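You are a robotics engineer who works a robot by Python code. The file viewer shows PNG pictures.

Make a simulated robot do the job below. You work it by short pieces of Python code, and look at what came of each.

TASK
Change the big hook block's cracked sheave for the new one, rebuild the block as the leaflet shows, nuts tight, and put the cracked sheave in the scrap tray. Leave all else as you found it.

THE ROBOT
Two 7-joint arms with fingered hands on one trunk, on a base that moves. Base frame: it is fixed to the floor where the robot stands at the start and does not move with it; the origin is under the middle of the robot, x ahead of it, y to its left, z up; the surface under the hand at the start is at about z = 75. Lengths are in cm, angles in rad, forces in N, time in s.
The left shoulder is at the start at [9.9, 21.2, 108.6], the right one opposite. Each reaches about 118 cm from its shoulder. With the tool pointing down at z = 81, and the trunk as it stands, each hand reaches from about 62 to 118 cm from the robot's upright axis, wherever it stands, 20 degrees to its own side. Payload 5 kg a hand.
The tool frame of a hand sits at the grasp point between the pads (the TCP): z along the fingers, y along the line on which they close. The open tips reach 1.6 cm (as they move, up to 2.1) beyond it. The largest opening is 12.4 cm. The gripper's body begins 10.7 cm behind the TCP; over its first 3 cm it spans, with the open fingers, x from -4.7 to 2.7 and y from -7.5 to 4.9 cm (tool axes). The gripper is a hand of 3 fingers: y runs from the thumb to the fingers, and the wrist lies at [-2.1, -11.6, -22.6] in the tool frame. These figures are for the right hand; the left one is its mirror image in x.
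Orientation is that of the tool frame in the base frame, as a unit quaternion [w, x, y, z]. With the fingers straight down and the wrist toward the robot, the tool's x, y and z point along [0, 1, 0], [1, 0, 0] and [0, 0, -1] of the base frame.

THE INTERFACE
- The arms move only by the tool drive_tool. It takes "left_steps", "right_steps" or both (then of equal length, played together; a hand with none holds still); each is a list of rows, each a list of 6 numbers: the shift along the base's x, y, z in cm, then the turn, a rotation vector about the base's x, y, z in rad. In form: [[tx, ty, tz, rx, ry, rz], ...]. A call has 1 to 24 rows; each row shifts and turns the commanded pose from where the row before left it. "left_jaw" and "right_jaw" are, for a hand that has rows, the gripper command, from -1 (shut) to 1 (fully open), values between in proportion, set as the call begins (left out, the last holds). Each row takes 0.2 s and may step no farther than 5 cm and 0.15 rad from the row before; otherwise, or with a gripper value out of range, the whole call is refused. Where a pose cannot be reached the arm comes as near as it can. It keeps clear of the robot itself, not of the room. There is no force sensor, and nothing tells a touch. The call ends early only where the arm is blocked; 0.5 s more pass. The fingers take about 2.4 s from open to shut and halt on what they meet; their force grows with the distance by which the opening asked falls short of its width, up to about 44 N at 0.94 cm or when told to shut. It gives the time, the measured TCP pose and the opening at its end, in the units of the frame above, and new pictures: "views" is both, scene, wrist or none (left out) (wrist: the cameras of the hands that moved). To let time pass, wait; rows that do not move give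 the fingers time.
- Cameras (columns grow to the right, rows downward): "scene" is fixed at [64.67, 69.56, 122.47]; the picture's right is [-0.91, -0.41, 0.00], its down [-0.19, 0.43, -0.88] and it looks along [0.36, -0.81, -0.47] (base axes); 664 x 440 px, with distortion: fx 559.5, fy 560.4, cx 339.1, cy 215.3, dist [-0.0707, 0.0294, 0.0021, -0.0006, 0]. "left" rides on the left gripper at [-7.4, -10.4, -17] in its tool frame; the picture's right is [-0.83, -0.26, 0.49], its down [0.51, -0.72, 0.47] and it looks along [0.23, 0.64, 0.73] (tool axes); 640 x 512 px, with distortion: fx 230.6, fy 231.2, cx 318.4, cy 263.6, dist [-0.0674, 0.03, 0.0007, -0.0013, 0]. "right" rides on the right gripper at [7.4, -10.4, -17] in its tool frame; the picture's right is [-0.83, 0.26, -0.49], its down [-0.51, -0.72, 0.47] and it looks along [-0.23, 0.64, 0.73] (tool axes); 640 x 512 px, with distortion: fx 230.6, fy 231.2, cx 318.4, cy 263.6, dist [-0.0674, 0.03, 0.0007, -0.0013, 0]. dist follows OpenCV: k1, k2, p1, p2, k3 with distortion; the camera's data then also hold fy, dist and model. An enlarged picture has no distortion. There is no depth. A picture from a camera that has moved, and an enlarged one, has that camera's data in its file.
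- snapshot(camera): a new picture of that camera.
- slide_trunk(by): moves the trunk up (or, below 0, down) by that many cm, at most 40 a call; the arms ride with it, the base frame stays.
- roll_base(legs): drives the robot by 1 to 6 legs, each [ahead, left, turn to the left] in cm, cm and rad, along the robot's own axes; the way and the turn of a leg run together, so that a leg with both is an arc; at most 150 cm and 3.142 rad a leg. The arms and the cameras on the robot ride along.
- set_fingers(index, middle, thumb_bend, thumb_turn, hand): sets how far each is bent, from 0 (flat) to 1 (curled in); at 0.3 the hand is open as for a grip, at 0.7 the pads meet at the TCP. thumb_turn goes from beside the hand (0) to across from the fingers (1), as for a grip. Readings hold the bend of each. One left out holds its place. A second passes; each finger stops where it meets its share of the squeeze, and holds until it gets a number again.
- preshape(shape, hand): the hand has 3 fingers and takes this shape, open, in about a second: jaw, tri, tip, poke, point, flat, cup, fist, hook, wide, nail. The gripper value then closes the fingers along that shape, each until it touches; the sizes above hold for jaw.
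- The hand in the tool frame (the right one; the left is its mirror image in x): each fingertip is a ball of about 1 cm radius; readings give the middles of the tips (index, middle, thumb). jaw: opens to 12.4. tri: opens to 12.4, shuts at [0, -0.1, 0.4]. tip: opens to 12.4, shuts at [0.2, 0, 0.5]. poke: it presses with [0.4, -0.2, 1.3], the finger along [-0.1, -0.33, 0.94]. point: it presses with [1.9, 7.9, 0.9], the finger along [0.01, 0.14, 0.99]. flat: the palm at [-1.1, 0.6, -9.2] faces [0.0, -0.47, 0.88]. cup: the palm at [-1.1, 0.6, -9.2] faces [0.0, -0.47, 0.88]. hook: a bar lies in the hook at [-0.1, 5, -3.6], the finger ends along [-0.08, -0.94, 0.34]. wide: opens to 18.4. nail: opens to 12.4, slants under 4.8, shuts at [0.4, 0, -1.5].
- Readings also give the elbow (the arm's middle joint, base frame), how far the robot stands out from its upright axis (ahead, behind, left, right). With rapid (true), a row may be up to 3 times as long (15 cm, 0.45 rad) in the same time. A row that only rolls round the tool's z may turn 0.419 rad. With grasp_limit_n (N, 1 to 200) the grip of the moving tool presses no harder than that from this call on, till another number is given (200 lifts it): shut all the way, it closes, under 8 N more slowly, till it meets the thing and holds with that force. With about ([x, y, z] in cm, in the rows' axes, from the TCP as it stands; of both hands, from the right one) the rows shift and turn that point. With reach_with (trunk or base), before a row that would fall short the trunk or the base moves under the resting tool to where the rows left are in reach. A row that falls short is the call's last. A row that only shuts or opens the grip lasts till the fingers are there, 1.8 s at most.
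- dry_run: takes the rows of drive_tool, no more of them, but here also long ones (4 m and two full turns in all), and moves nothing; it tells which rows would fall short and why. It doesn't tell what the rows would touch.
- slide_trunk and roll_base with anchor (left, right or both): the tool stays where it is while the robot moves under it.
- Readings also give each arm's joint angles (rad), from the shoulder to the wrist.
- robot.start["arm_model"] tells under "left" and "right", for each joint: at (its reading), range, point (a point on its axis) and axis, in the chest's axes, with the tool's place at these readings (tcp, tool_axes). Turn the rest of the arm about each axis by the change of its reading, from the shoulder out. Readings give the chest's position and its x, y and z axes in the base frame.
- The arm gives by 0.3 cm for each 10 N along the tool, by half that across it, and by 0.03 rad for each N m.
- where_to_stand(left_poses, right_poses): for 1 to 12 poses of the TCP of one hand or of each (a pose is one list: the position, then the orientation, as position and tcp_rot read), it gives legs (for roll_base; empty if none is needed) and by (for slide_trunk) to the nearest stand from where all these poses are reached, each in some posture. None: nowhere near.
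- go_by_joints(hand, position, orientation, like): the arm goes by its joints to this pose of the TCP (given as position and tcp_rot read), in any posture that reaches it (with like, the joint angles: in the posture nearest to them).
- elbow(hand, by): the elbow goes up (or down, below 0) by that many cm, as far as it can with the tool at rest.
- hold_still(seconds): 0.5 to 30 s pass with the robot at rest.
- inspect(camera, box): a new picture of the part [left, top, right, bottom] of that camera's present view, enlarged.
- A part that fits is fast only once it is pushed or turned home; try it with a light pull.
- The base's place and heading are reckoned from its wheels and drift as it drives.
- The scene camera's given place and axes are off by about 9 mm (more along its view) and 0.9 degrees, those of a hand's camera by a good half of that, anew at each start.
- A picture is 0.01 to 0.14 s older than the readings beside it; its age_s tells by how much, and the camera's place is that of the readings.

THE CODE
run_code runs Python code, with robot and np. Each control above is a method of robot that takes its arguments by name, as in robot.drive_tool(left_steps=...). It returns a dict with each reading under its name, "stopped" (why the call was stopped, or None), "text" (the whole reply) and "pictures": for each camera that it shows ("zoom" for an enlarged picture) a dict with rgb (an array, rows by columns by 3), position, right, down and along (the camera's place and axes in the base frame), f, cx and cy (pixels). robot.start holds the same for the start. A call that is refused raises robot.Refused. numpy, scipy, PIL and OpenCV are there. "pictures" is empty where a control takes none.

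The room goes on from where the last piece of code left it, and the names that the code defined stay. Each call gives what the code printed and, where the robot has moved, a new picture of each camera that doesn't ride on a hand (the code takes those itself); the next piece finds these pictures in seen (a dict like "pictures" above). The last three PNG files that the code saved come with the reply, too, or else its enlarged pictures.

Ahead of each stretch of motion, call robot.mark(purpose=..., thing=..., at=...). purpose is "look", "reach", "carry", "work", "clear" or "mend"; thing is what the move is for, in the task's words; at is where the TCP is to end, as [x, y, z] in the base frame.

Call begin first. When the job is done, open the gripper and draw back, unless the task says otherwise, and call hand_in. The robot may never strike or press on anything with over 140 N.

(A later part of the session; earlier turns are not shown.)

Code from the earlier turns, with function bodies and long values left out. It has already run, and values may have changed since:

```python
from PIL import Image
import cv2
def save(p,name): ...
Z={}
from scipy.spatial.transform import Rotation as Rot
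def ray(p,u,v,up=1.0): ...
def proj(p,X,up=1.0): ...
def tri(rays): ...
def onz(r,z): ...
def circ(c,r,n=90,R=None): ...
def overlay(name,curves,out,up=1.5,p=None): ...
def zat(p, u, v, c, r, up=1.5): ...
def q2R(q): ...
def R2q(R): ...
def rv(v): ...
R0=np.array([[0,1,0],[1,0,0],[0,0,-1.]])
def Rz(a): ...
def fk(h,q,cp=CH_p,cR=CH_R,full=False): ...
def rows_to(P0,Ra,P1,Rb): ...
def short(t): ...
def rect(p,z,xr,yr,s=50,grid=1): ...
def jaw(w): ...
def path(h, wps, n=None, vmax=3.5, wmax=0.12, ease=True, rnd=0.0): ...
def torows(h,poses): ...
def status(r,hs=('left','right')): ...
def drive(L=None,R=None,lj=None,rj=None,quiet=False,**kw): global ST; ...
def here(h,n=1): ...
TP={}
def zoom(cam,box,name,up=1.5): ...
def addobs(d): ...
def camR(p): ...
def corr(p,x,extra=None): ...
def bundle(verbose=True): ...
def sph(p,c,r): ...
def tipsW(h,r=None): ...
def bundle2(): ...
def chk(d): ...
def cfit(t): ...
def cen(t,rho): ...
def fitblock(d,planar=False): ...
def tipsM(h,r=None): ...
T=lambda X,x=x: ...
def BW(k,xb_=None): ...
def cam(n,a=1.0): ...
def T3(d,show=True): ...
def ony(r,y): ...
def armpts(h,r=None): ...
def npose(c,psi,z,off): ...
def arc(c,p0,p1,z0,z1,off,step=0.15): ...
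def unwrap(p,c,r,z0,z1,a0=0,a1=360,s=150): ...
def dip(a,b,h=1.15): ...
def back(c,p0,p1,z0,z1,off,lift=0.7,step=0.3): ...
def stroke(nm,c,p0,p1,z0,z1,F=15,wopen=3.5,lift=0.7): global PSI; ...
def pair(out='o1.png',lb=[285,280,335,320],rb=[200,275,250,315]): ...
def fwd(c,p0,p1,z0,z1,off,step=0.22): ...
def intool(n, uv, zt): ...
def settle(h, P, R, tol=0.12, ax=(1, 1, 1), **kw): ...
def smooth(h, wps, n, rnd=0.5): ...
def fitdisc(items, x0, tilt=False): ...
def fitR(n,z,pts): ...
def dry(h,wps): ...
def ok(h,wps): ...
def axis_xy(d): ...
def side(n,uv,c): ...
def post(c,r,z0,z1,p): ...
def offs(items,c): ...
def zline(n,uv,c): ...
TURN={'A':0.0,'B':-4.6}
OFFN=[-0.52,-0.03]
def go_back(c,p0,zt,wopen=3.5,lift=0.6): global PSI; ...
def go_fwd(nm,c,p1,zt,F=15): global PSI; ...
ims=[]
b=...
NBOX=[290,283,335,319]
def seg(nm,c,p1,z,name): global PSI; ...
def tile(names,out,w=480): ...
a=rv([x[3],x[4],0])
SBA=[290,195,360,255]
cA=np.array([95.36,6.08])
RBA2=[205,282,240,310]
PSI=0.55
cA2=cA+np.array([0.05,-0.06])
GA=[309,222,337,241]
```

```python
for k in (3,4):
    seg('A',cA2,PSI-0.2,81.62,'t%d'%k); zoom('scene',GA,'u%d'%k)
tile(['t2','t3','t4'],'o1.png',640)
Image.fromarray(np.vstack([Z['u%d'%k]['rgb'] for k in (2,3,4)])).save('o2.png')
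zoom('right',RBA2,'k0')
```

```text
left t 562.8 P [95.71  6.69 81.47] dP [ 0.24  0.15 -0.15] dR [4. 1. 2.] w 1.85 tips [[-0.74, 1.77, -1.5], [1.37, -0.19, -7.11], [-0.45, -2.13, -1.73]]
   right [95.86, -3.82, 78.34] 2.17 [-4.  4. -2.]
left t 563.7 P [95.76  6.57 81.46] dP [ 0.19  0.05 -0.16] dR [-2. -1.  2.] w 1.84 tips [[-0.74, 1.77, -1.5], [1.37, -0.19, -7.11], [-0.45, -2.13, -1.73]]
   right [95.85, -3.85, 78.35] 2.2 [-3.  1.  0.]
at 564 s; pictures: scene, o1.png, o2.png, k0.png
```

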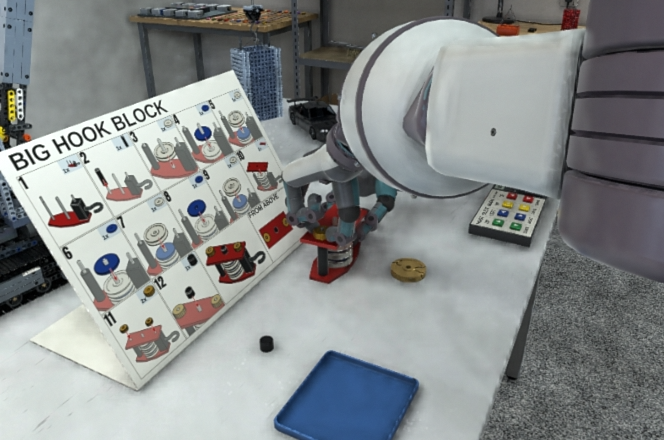

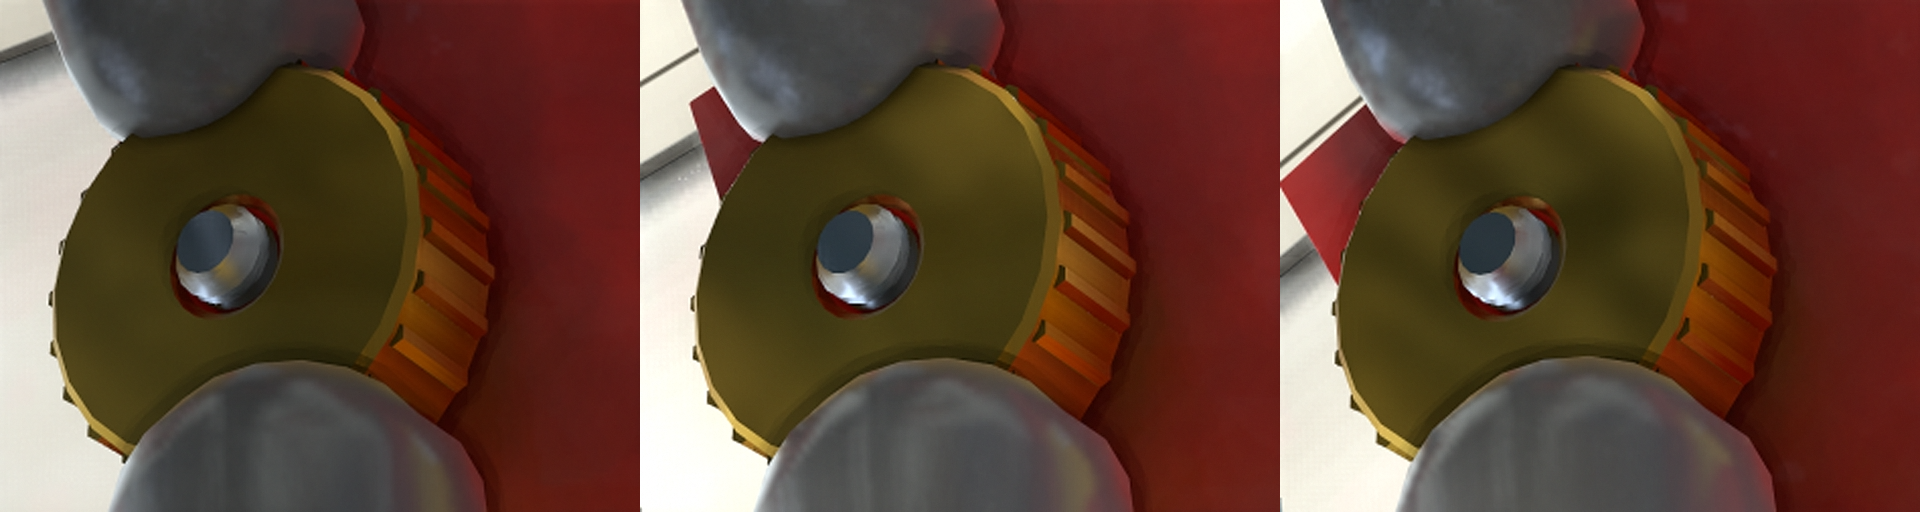

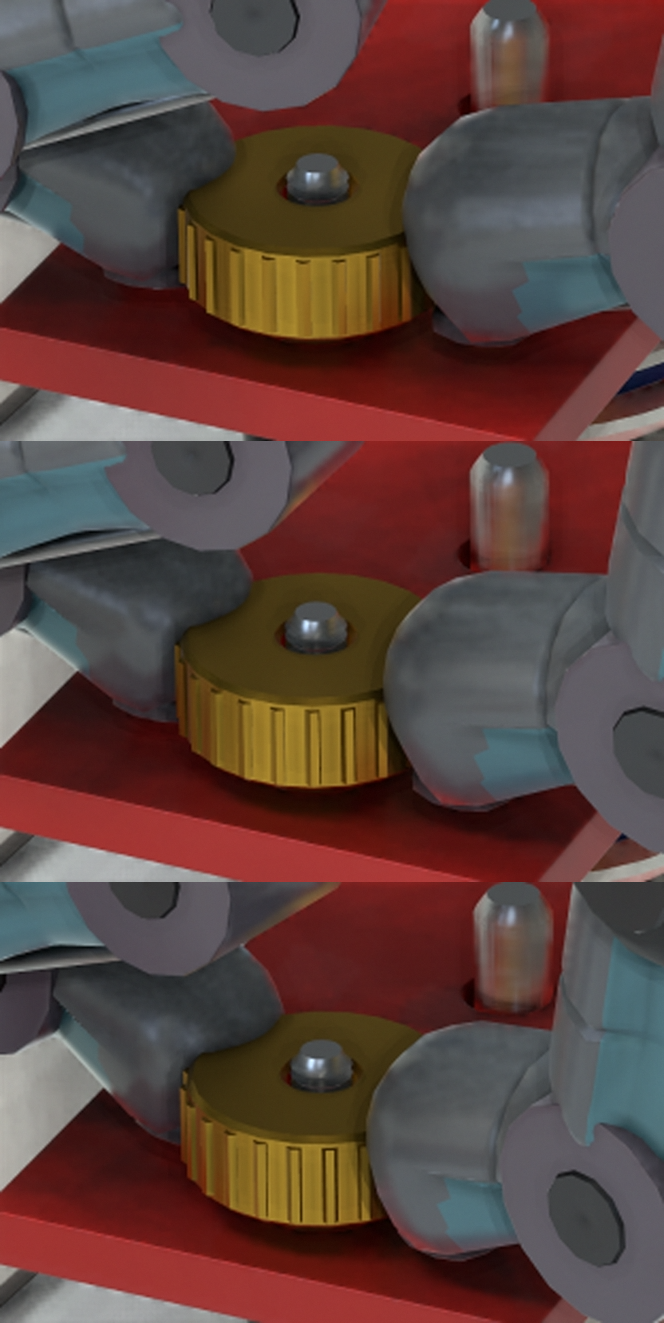

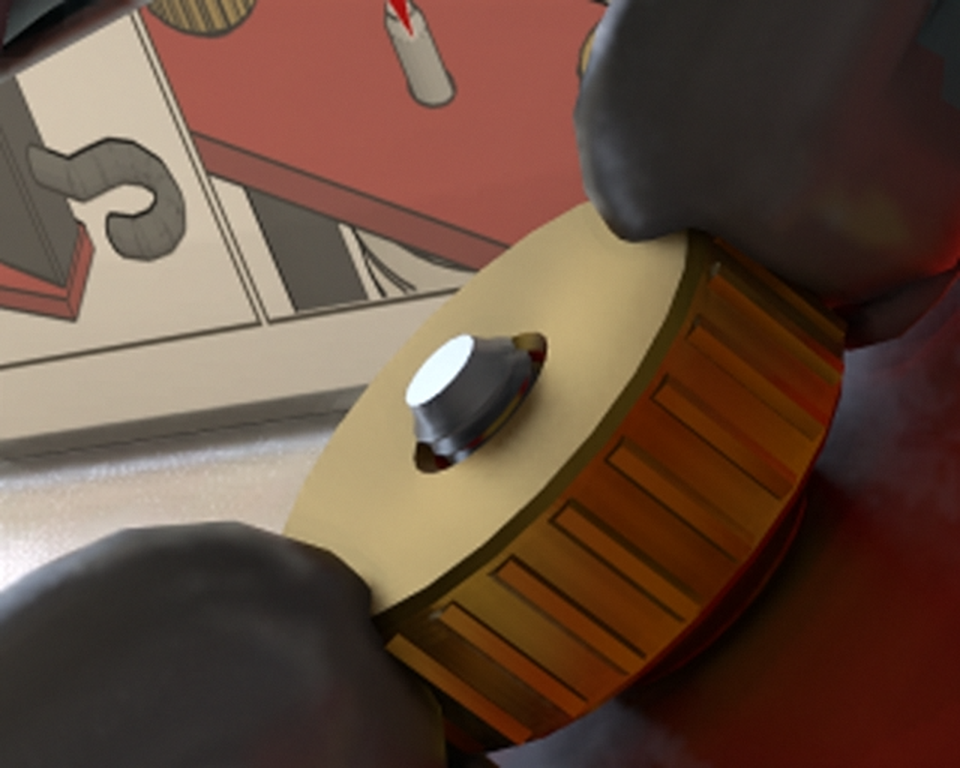

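```python
for k in (5,6):
    seg('A',cA2,PSI-0.2,81.62,'t%d'%k); zoom('right',RBA2,'k%d'%(k-4))
tile(['t4','t5','t6'],'o1.png',640); tile(['k0','k1','k2'],'o2.png',640); zoom('scene',SBA,'v2'); print(TURN)
```

```text
left t 564.4 P [95.77  6.57 81.53] dP [ 0.11  0.09 -0.09] dR [ 3. -1.  5.] w 1.8 tips [[-0.66, 1.78, -1.53], [1.37, -0.19, -7.11], [-0.45, -2.13, -1.73]]
   right [95.86, -3.86, 78.36] 2.17 [-4.  4. -2.]
left t 565.3 P [95.98  6.54 81.5 ] dP [ 0.23  0.12 -0.12] dR [6. 1. 4.] w 1.8 tips [[-0.66, 1.78, -1.53], [1.37, -0.19, -7.11], [-0.55, -2.14, -1.66]]
   right [95.88, -3.84, 78.37] 2.17 [-5.  3. -2.]
{'A': -26.381999999999994, 'B': -27.171}
at 565 s; pictures: scene, o1.png, o2.png, v2.png
```

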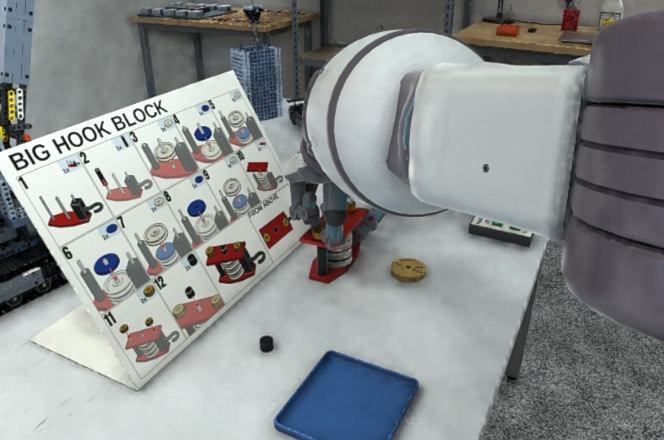

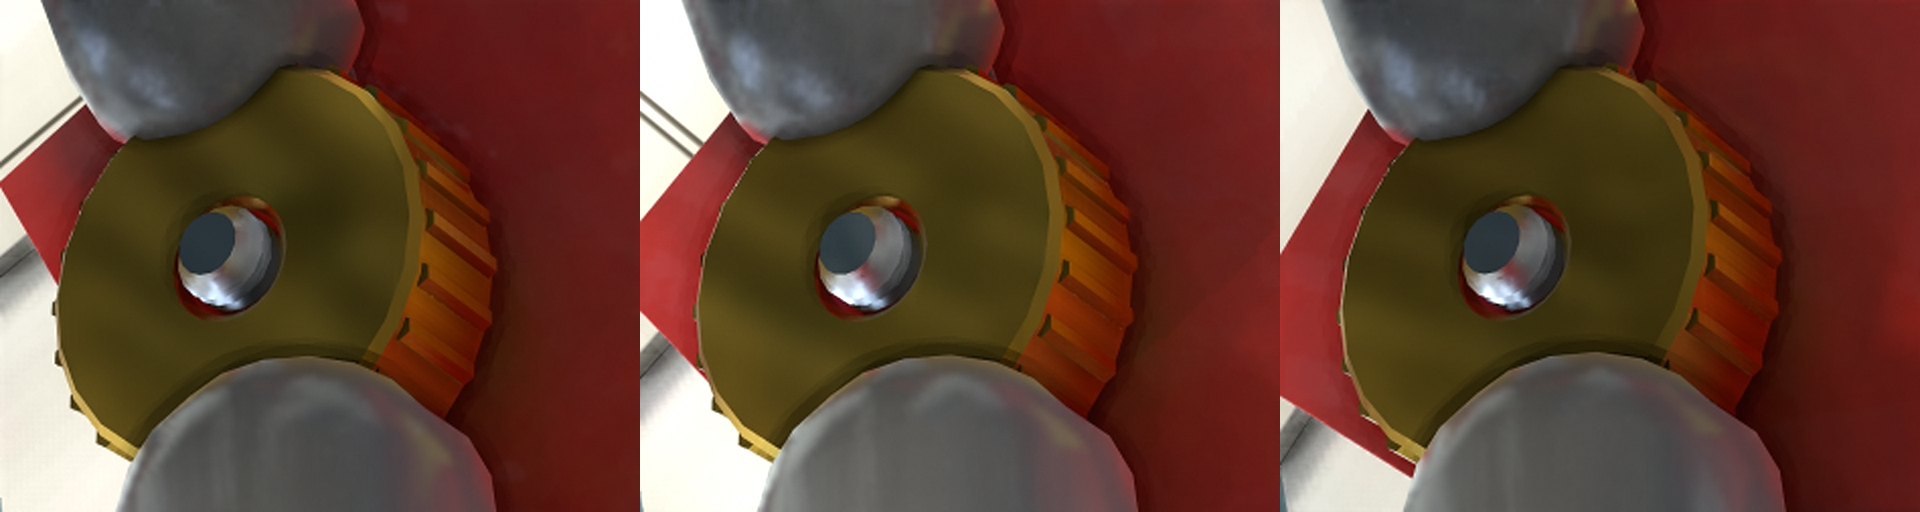

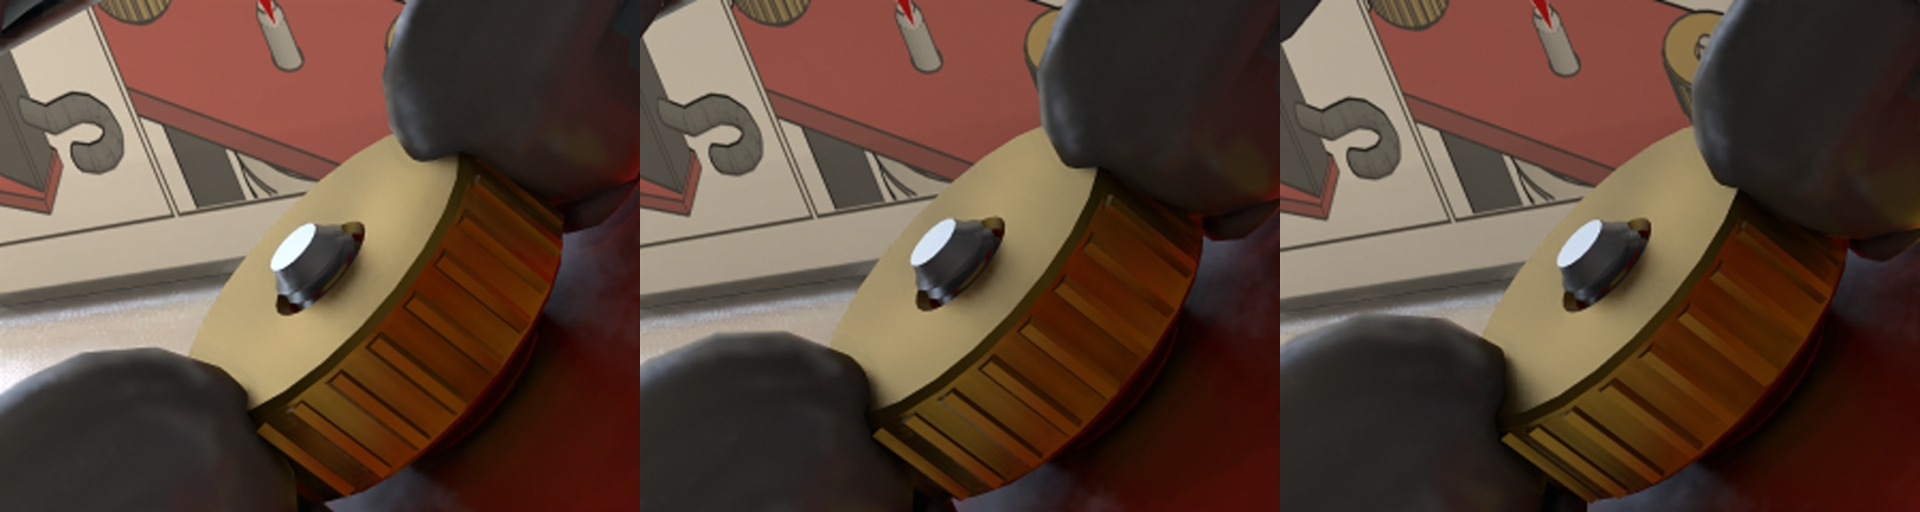

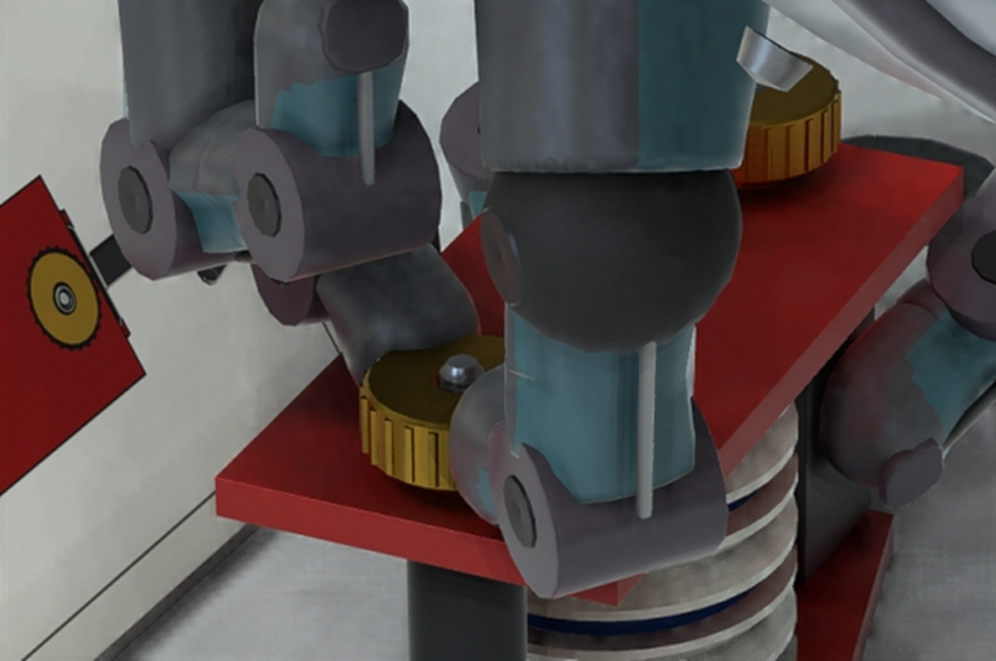

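```python
names=['nA0','capL','g5','g6','g4','h1','h2','h3','f1','f2','e1','d1']
print([(n,Z[n]['cam'],Z[n]['rgb'].shape,round(Z[n]['f'])) for n in names])
ims=[cv2.resize(Z[n]['rgb'],(480,360)) for n in names]
for im,n in zip(ims,names): cv2.putText(im,n,(5,20),0,0.7,(0,255,0),2)
Image.fromarray(np.vstack([np.hstack(ims[i:i+4]) for i in (0,4,8)])).save('o1.png')
a=Z['t8']['rgb'][130:290,260:420]; b=Z['t6']['rgb'][175:335,150:310]
Image.fromarray(np.hstack([cv2.resize(q,None,fx=5,fy=5,interpolation=cv2.INTER_CUBIC) for q in (a,b)])).save('o2.png')
```

```text
Traceback (most recent call last):
  File "code153", line 2, in <module>
    print([(n,Z[n]['cam'],Z[n]['rgb'].shape,round(Z[n]['f'])) for n in names])
              ~~~~^^^^^^^
KeyError: 'cam'
at 565 s; pictures: none, as the robot has not moved
```

```python
print([(n,Z[n].get('cam'),Z[n]['rgb'].shape,round(Z[n]['f'])) for n in names])
ims=[cv2.resize(Z[n]['rgb'],(480,360)) for n in names]
for im,n in zip(ims,names): cv2.putText(im,n,(5,20),0,0.7,(0,255,0),2)
Image.fromarray(np.vstack([np.hstack(ims[i:i+4]) for i in (0,4,8)])).save('o1.png')
a=Z['t8']['rgb'][130:290,260:420]; b=Z['t6']['rgb'][175:335,150:310]
Image.fromarray(np.hstack([cv2.resize(q,None,fx=5,fy=5,interpolation=cv2.INTER_CUBIC) for q in (a,b)])).save('o2.png')
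```

```text
[('nA0', 'left', (512, 640, 3), 2095), ('capL', 'left', (512, 640, 3), 1461), ('g5', 'scene', (441, 664, 3), 7434), ('g6', 'left', (512, 640, 3), 2937), ('g4', 'right', (512, 640, 3), 1422), ('h1', 'left', (512, 640, 3), 1836), ('h2', 'right', (512, 640, 3), 1144), ('h3', 'left', (512, 640, 3), 988), ('f1', 'right', (512, 640, 3), 885), ('f2', 'left', (512, 640, 3), 1069), ('e1', None, (512, 640, 3), 1203), ('d1', 'scene', (441, 664, 3), 5608)]
at 565 s; pictures: o1.png, o2.png
```

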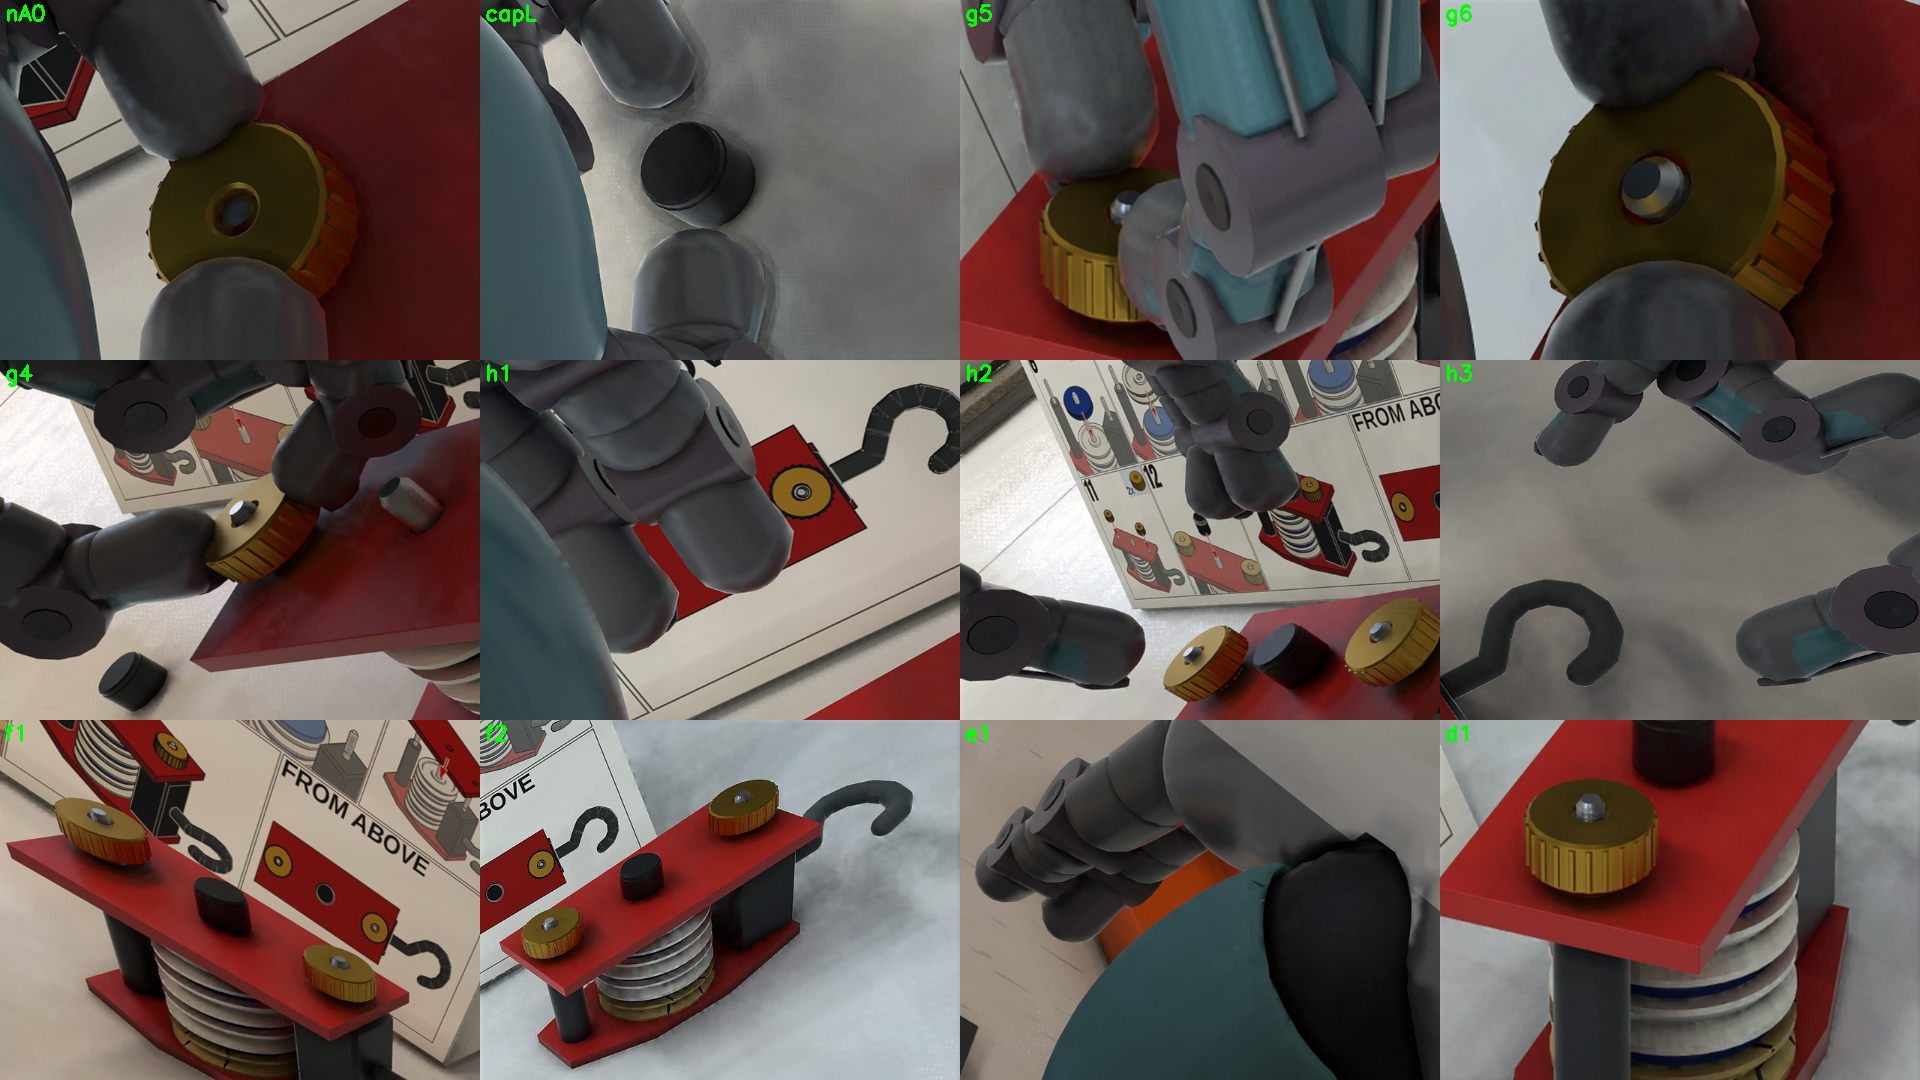

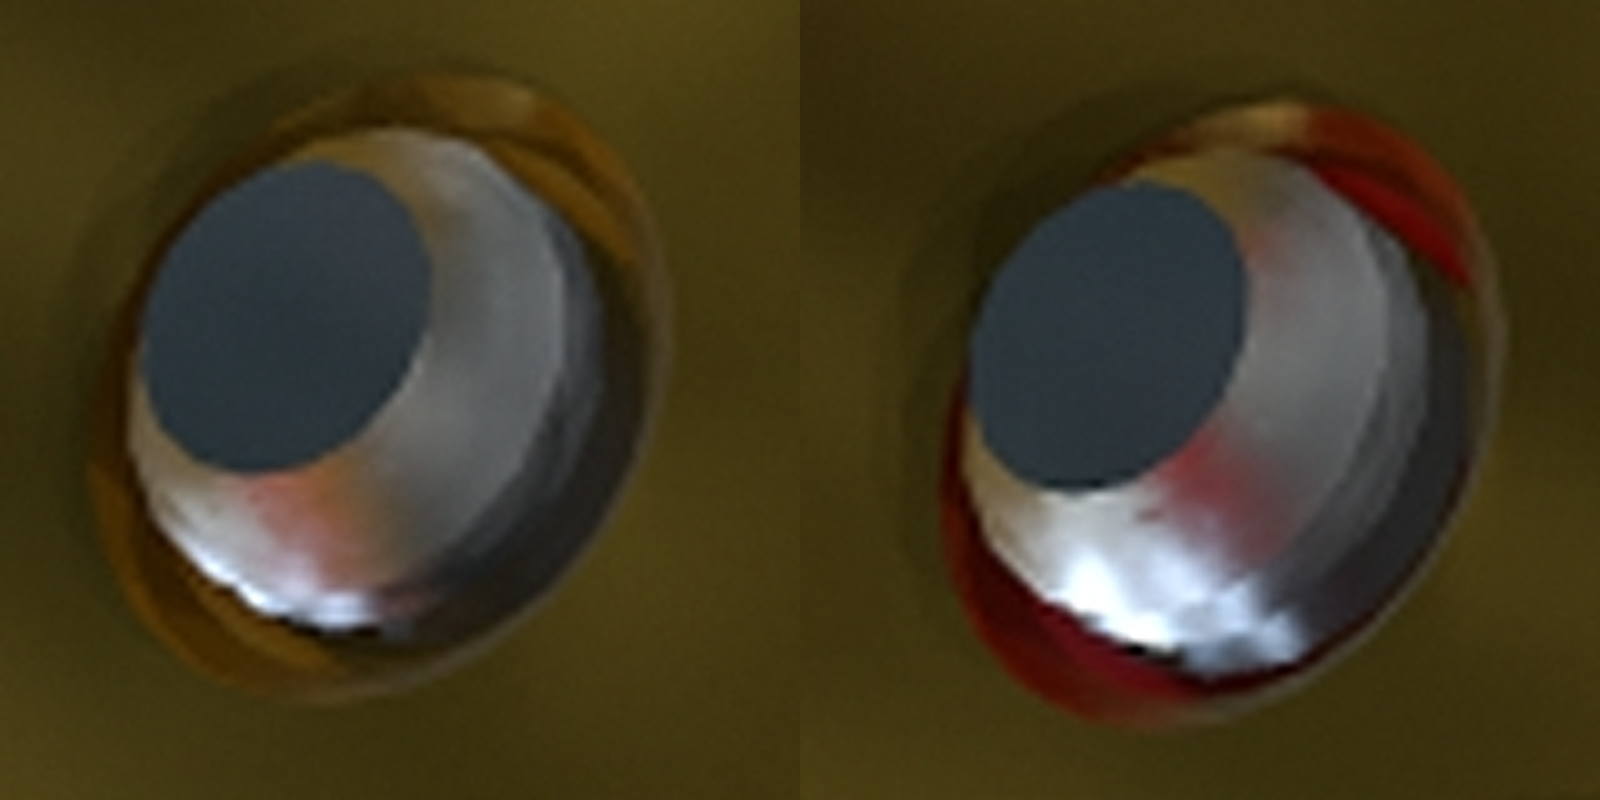

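```python
def prot(n,tip,hole,z=83.05):
    # pixels in the unscaled picture
    r1=ray(cam(n),*hole); H=onz(r1,z); o,dd=ray(cam(n),*tip); t=((H[:2]-o[:2])@dd[:2])/(dd[:2]@dd[:2]); X=o+t*dd; return round(X[2]-z,4), np.round(X[:2]-H[:2],3)
print('B',prot('t8',(260+287/5,130+318/5),(260+381/5,130+388/5)))
print('A',prot('t6',(150+311/5,175+338/5),(150+422/5,175+414/5)))
a=Z['d1']['rgb'][60:170,150:260]; 
zoom('scene',[288,210,366,262],'v2'); print(Z['v2']['f'])
p=Z['v2']; uv=proj(cam('v2'),[95.7,6.1,83.1])[0].astype(int); b=p['rgb'][uv[1]-55:uv[1]+55,uv[0]-55:uv[0]+55]
Image.fromarray(np.hstack([cv2.resize(q,None,fx=8,fy=8,interpolation=cv2.INTER_CUBIC) for q in (a,b)])).save('o2.png')
print([(n,Z[n].get('cam'),round(Z[n]['f'])) for n in ['a1','a2','a3','a4','a5','a6','b1','b2','b3','c1','c2','c3','s1','d2','d3','g1','g2','g3']])
```

```text
B (np.float64(0.2272), array([ 0., -0.]))
A (np.float64(0.2565), array([-0., -0.]))
4738.8
[('a1', None, 2192), ('a2', None, 2202), ('a3', None, 2206), ('a4', None, 2228), ('a5', None, 2197), ('a6', None, 2233), ('b1', 'scene', 1668), ('b2', 'scene', 3332), ('b3', None, 2902), ('c1', 'left', 1109), ('c2', 'right', 863), ('c3', 'left', 1169), ('s1', 'scene', 2241), ('d2', 'scene', 5608), ('d3', 'right', 1862), ('g1', 'scene', 4115), ('g2', 'left', 965), ('g3', 'scene', 3358)]
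at 565 s; pictures: v2.png, o2.png
```

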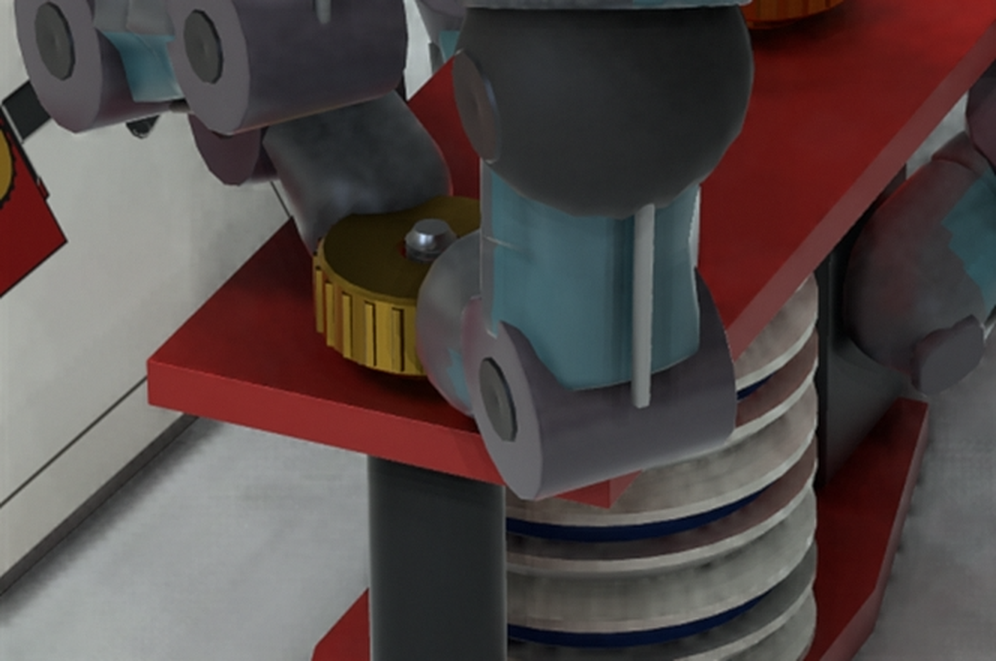

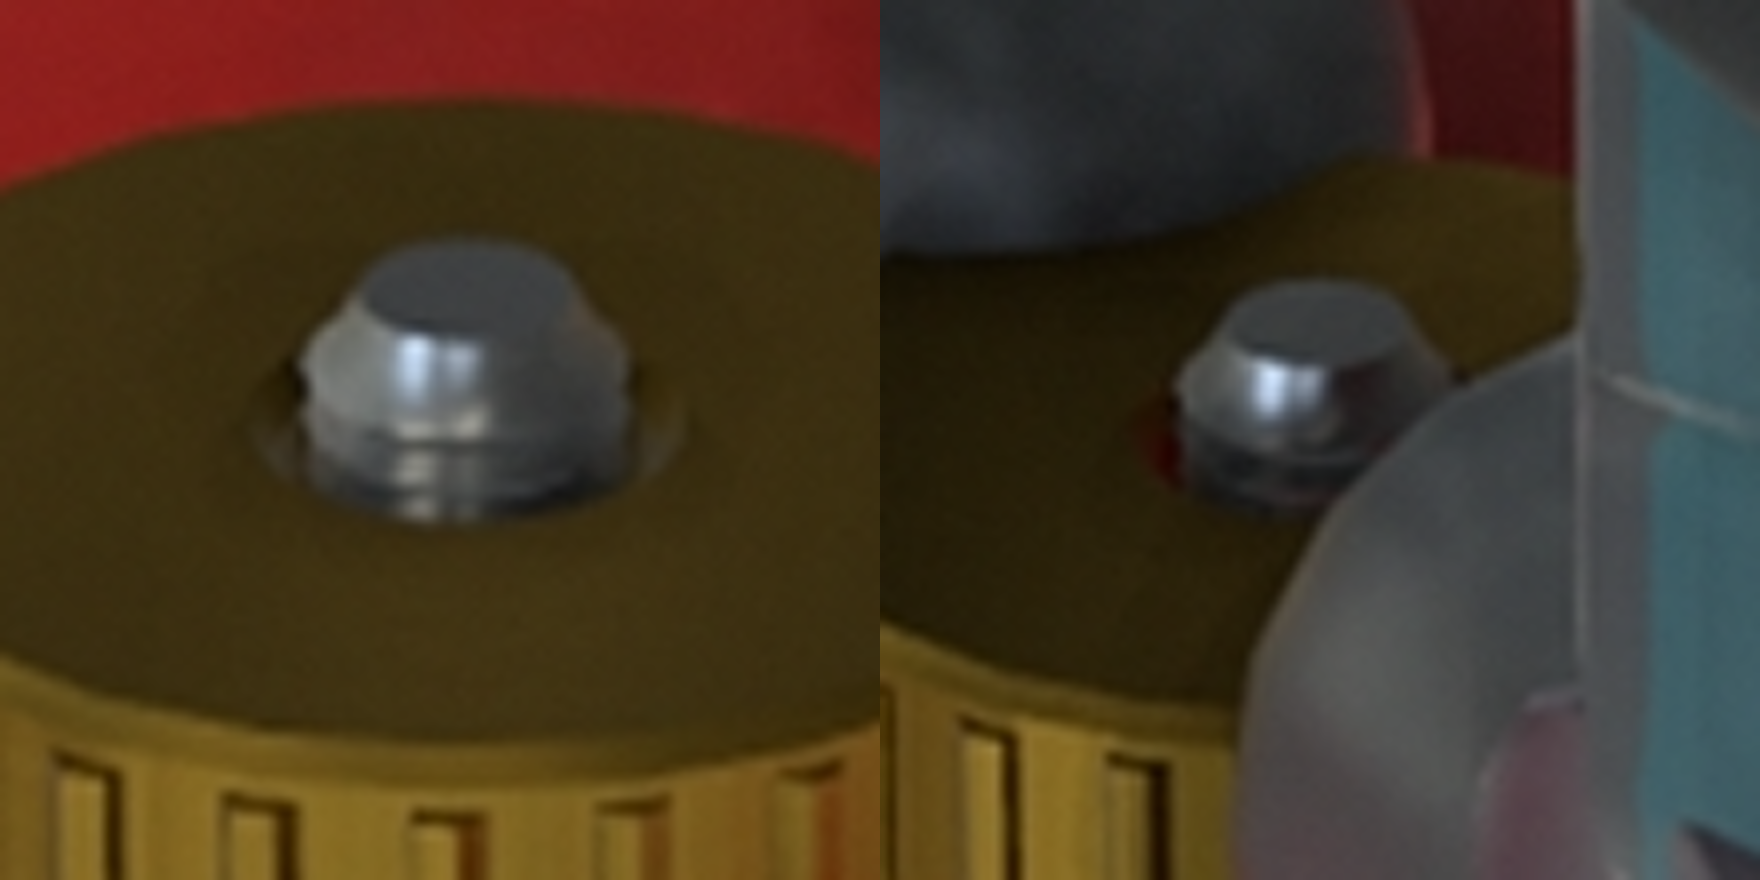

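```python
Image.fromarray(Z['d2']['rgb']).save('o1.png')
Image.fromarray(Z['d3']['rgb']).save('o3.png')
```

```text
at 565 s; pictures: o1.png, o3.png
```

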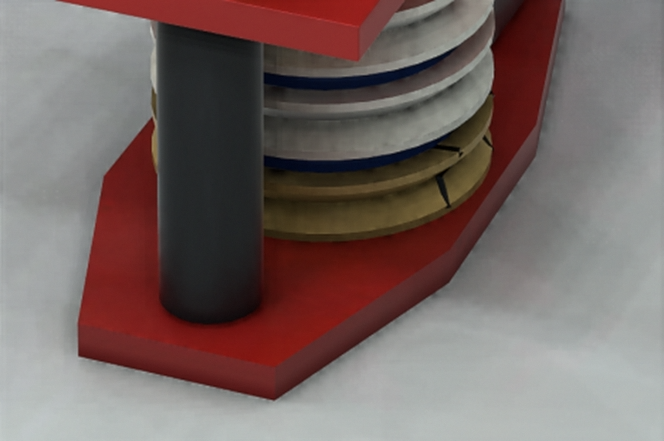

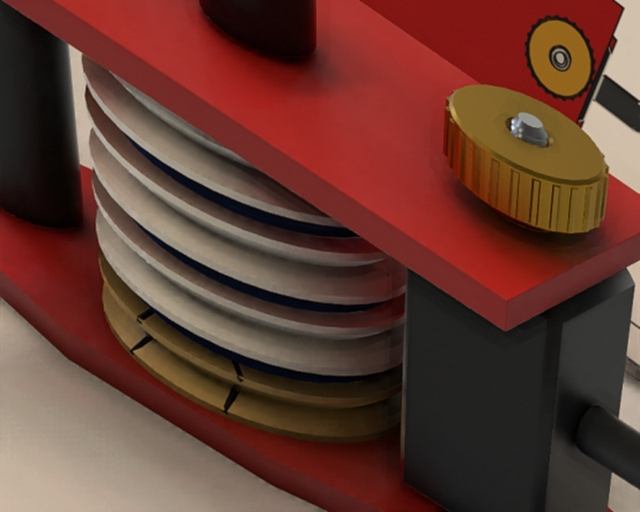

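```python
a=Z['d3']['rgb'][95:165,490:570]
print(Z['d3']['position'])
h=Z['h2']['rgb']; b=h[350:420,520:600]; c_=h[380:450,270:350]
Image.fromarray(np.hstack([cv2.resize(q,None,fx=8,fy=8,interpolation=cv2.INTER_CUBIC) for q in (a,b,c_)])).save('o2.png')
Image.fromarray(Z['g6']['rgb'][190:350,200:360]).resize((800,800),Image.BICUBIC).save('o1.png')
```

```text
[ 57.79 -27.75 105.28]
at 565 s; pictures: o2.png, o1.png
```

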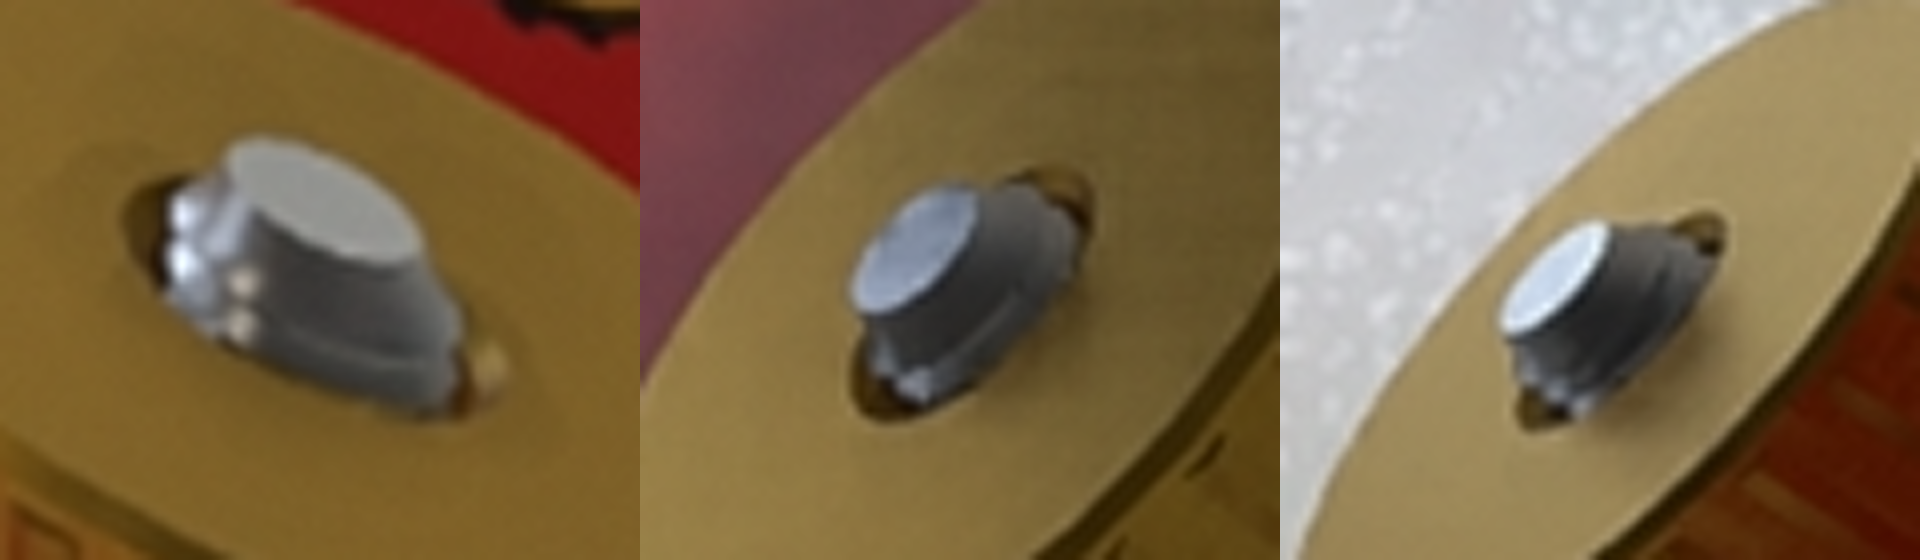

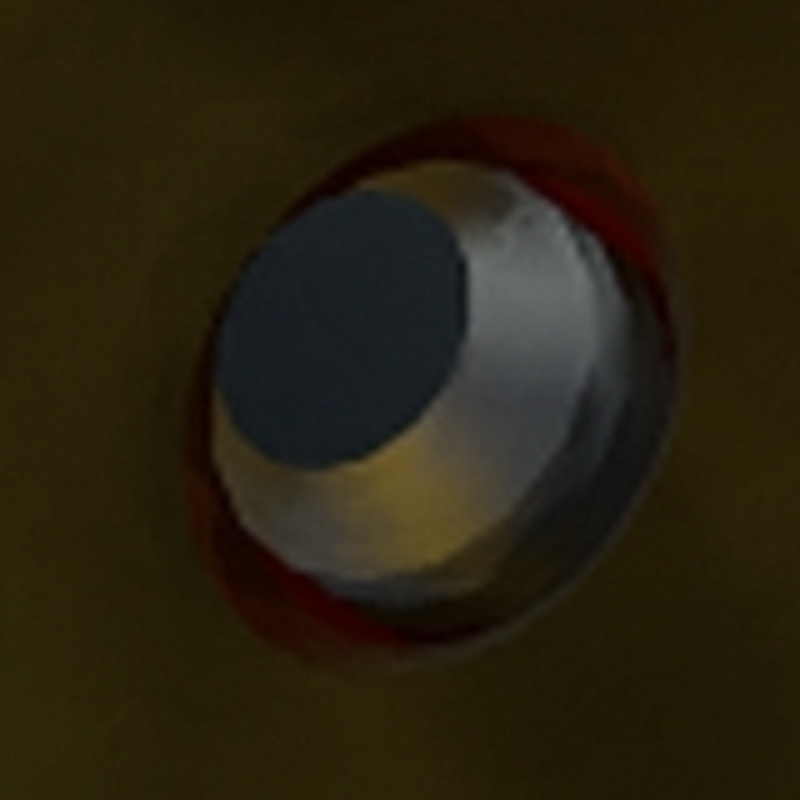

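```python
print('B0 d3',prot('d3',(490+323/8,95+203/8),(490+316/8,95+297/8)))
print('B0 h2',prot('h2',(520+277/8,350+249/8),(520+333/8,350+294/8)))
print('A0 h2',prot('h2',(270+276/8,380+281/8),(270+341/8,380+321/8)))
print('A g6',prot('g6',(200+342/5,190+329/5),(200+436/5,190+395/5)), Rot.from_matrix(TP['g6'][1]@R0.T).as_rotvec())
print('A now k2',prot('k2',(1579-1280,243),(1607-1280,264)))
zoom('right',[272,268,302,292],'zB'); zoom('right',[210,285,234,304],'zA')
```

```text
B0 d3 (np.float64(0.2091), array([-0.,  0.]))
B0 h2 (np.float64(0.2131), array([ 0., -0.]))
A0 h2 (np.float64(0.2437), array([-0.01,  0.  ]))
A g6 (np.float64(0.2454), array([ 0., -0.])) [0.  0.  0.9]
A now k2 (np.float64(0.2529), array([-0.,  0.]))
at 565 s; pictures: zB.png, zA.png
```

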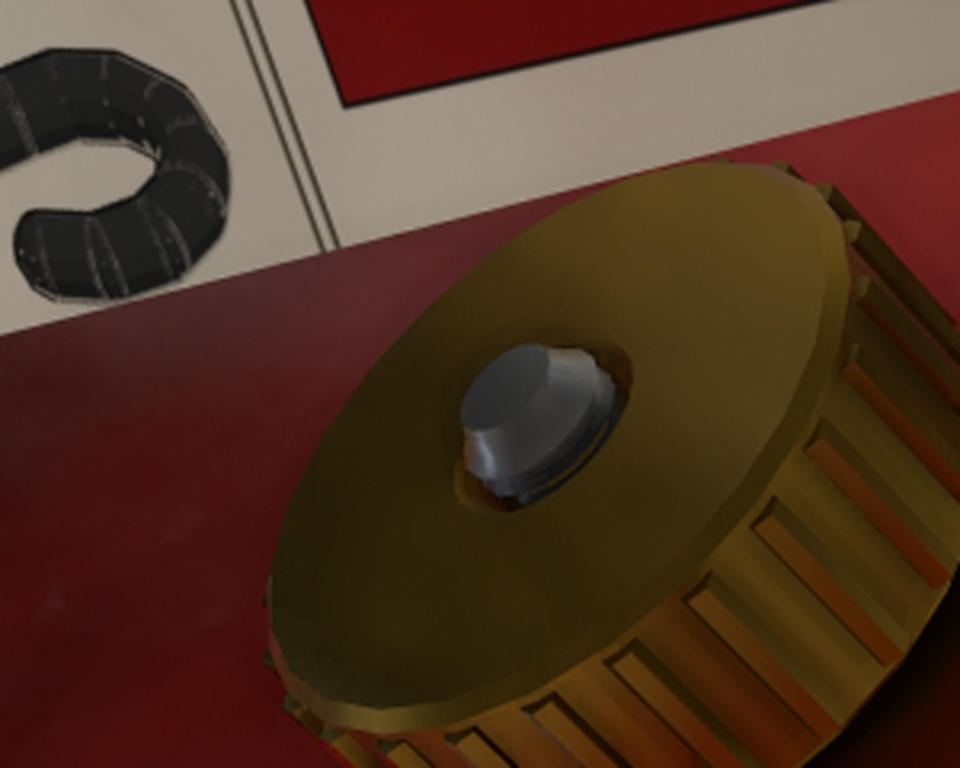

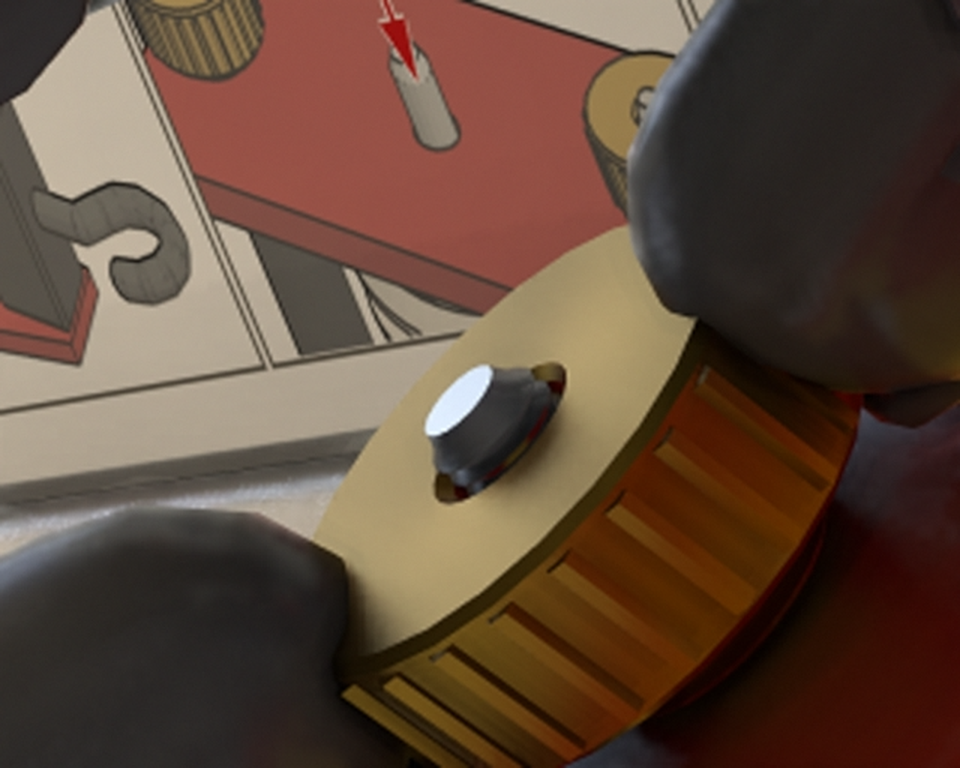

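```python
print('B now',prot('zB',(505/1.5,387/1.5),(544/1.5,429/1.5)),'A now',prot('zA',(459/1.5,401/1.5),(500/1.5,433/1.5)))
seg('A',cA2,PSI-0.2,81.62,'t7'); zoom('right',RBA2,'k3')
tile(['t6','t7'],'o1.png',800); tile(['k2','k3'],'o2.png',800); zoom('scene',SBA,'v2')
```

```text
B now (np.float64(0.2366), array([ 0., -0.])) A now (np.float64(0.2509), array([ 0., -0.]))
left t 566.2 P [95.94  6.37 81.59] dP [ 0.12  0.03 -0.03] dR [4. 1. 5.] w 1.8 tips [[-0.66, 1.78, -1.53], [1.37, -0.19, -7.11], [-0.55, -2.14, -1.66]]
   right [95.84, -3.82, 78.36] 2.17 [-4.  4. -2.]
at 566 s; pictures: scene, o1.png, o2.png, v2.png
```

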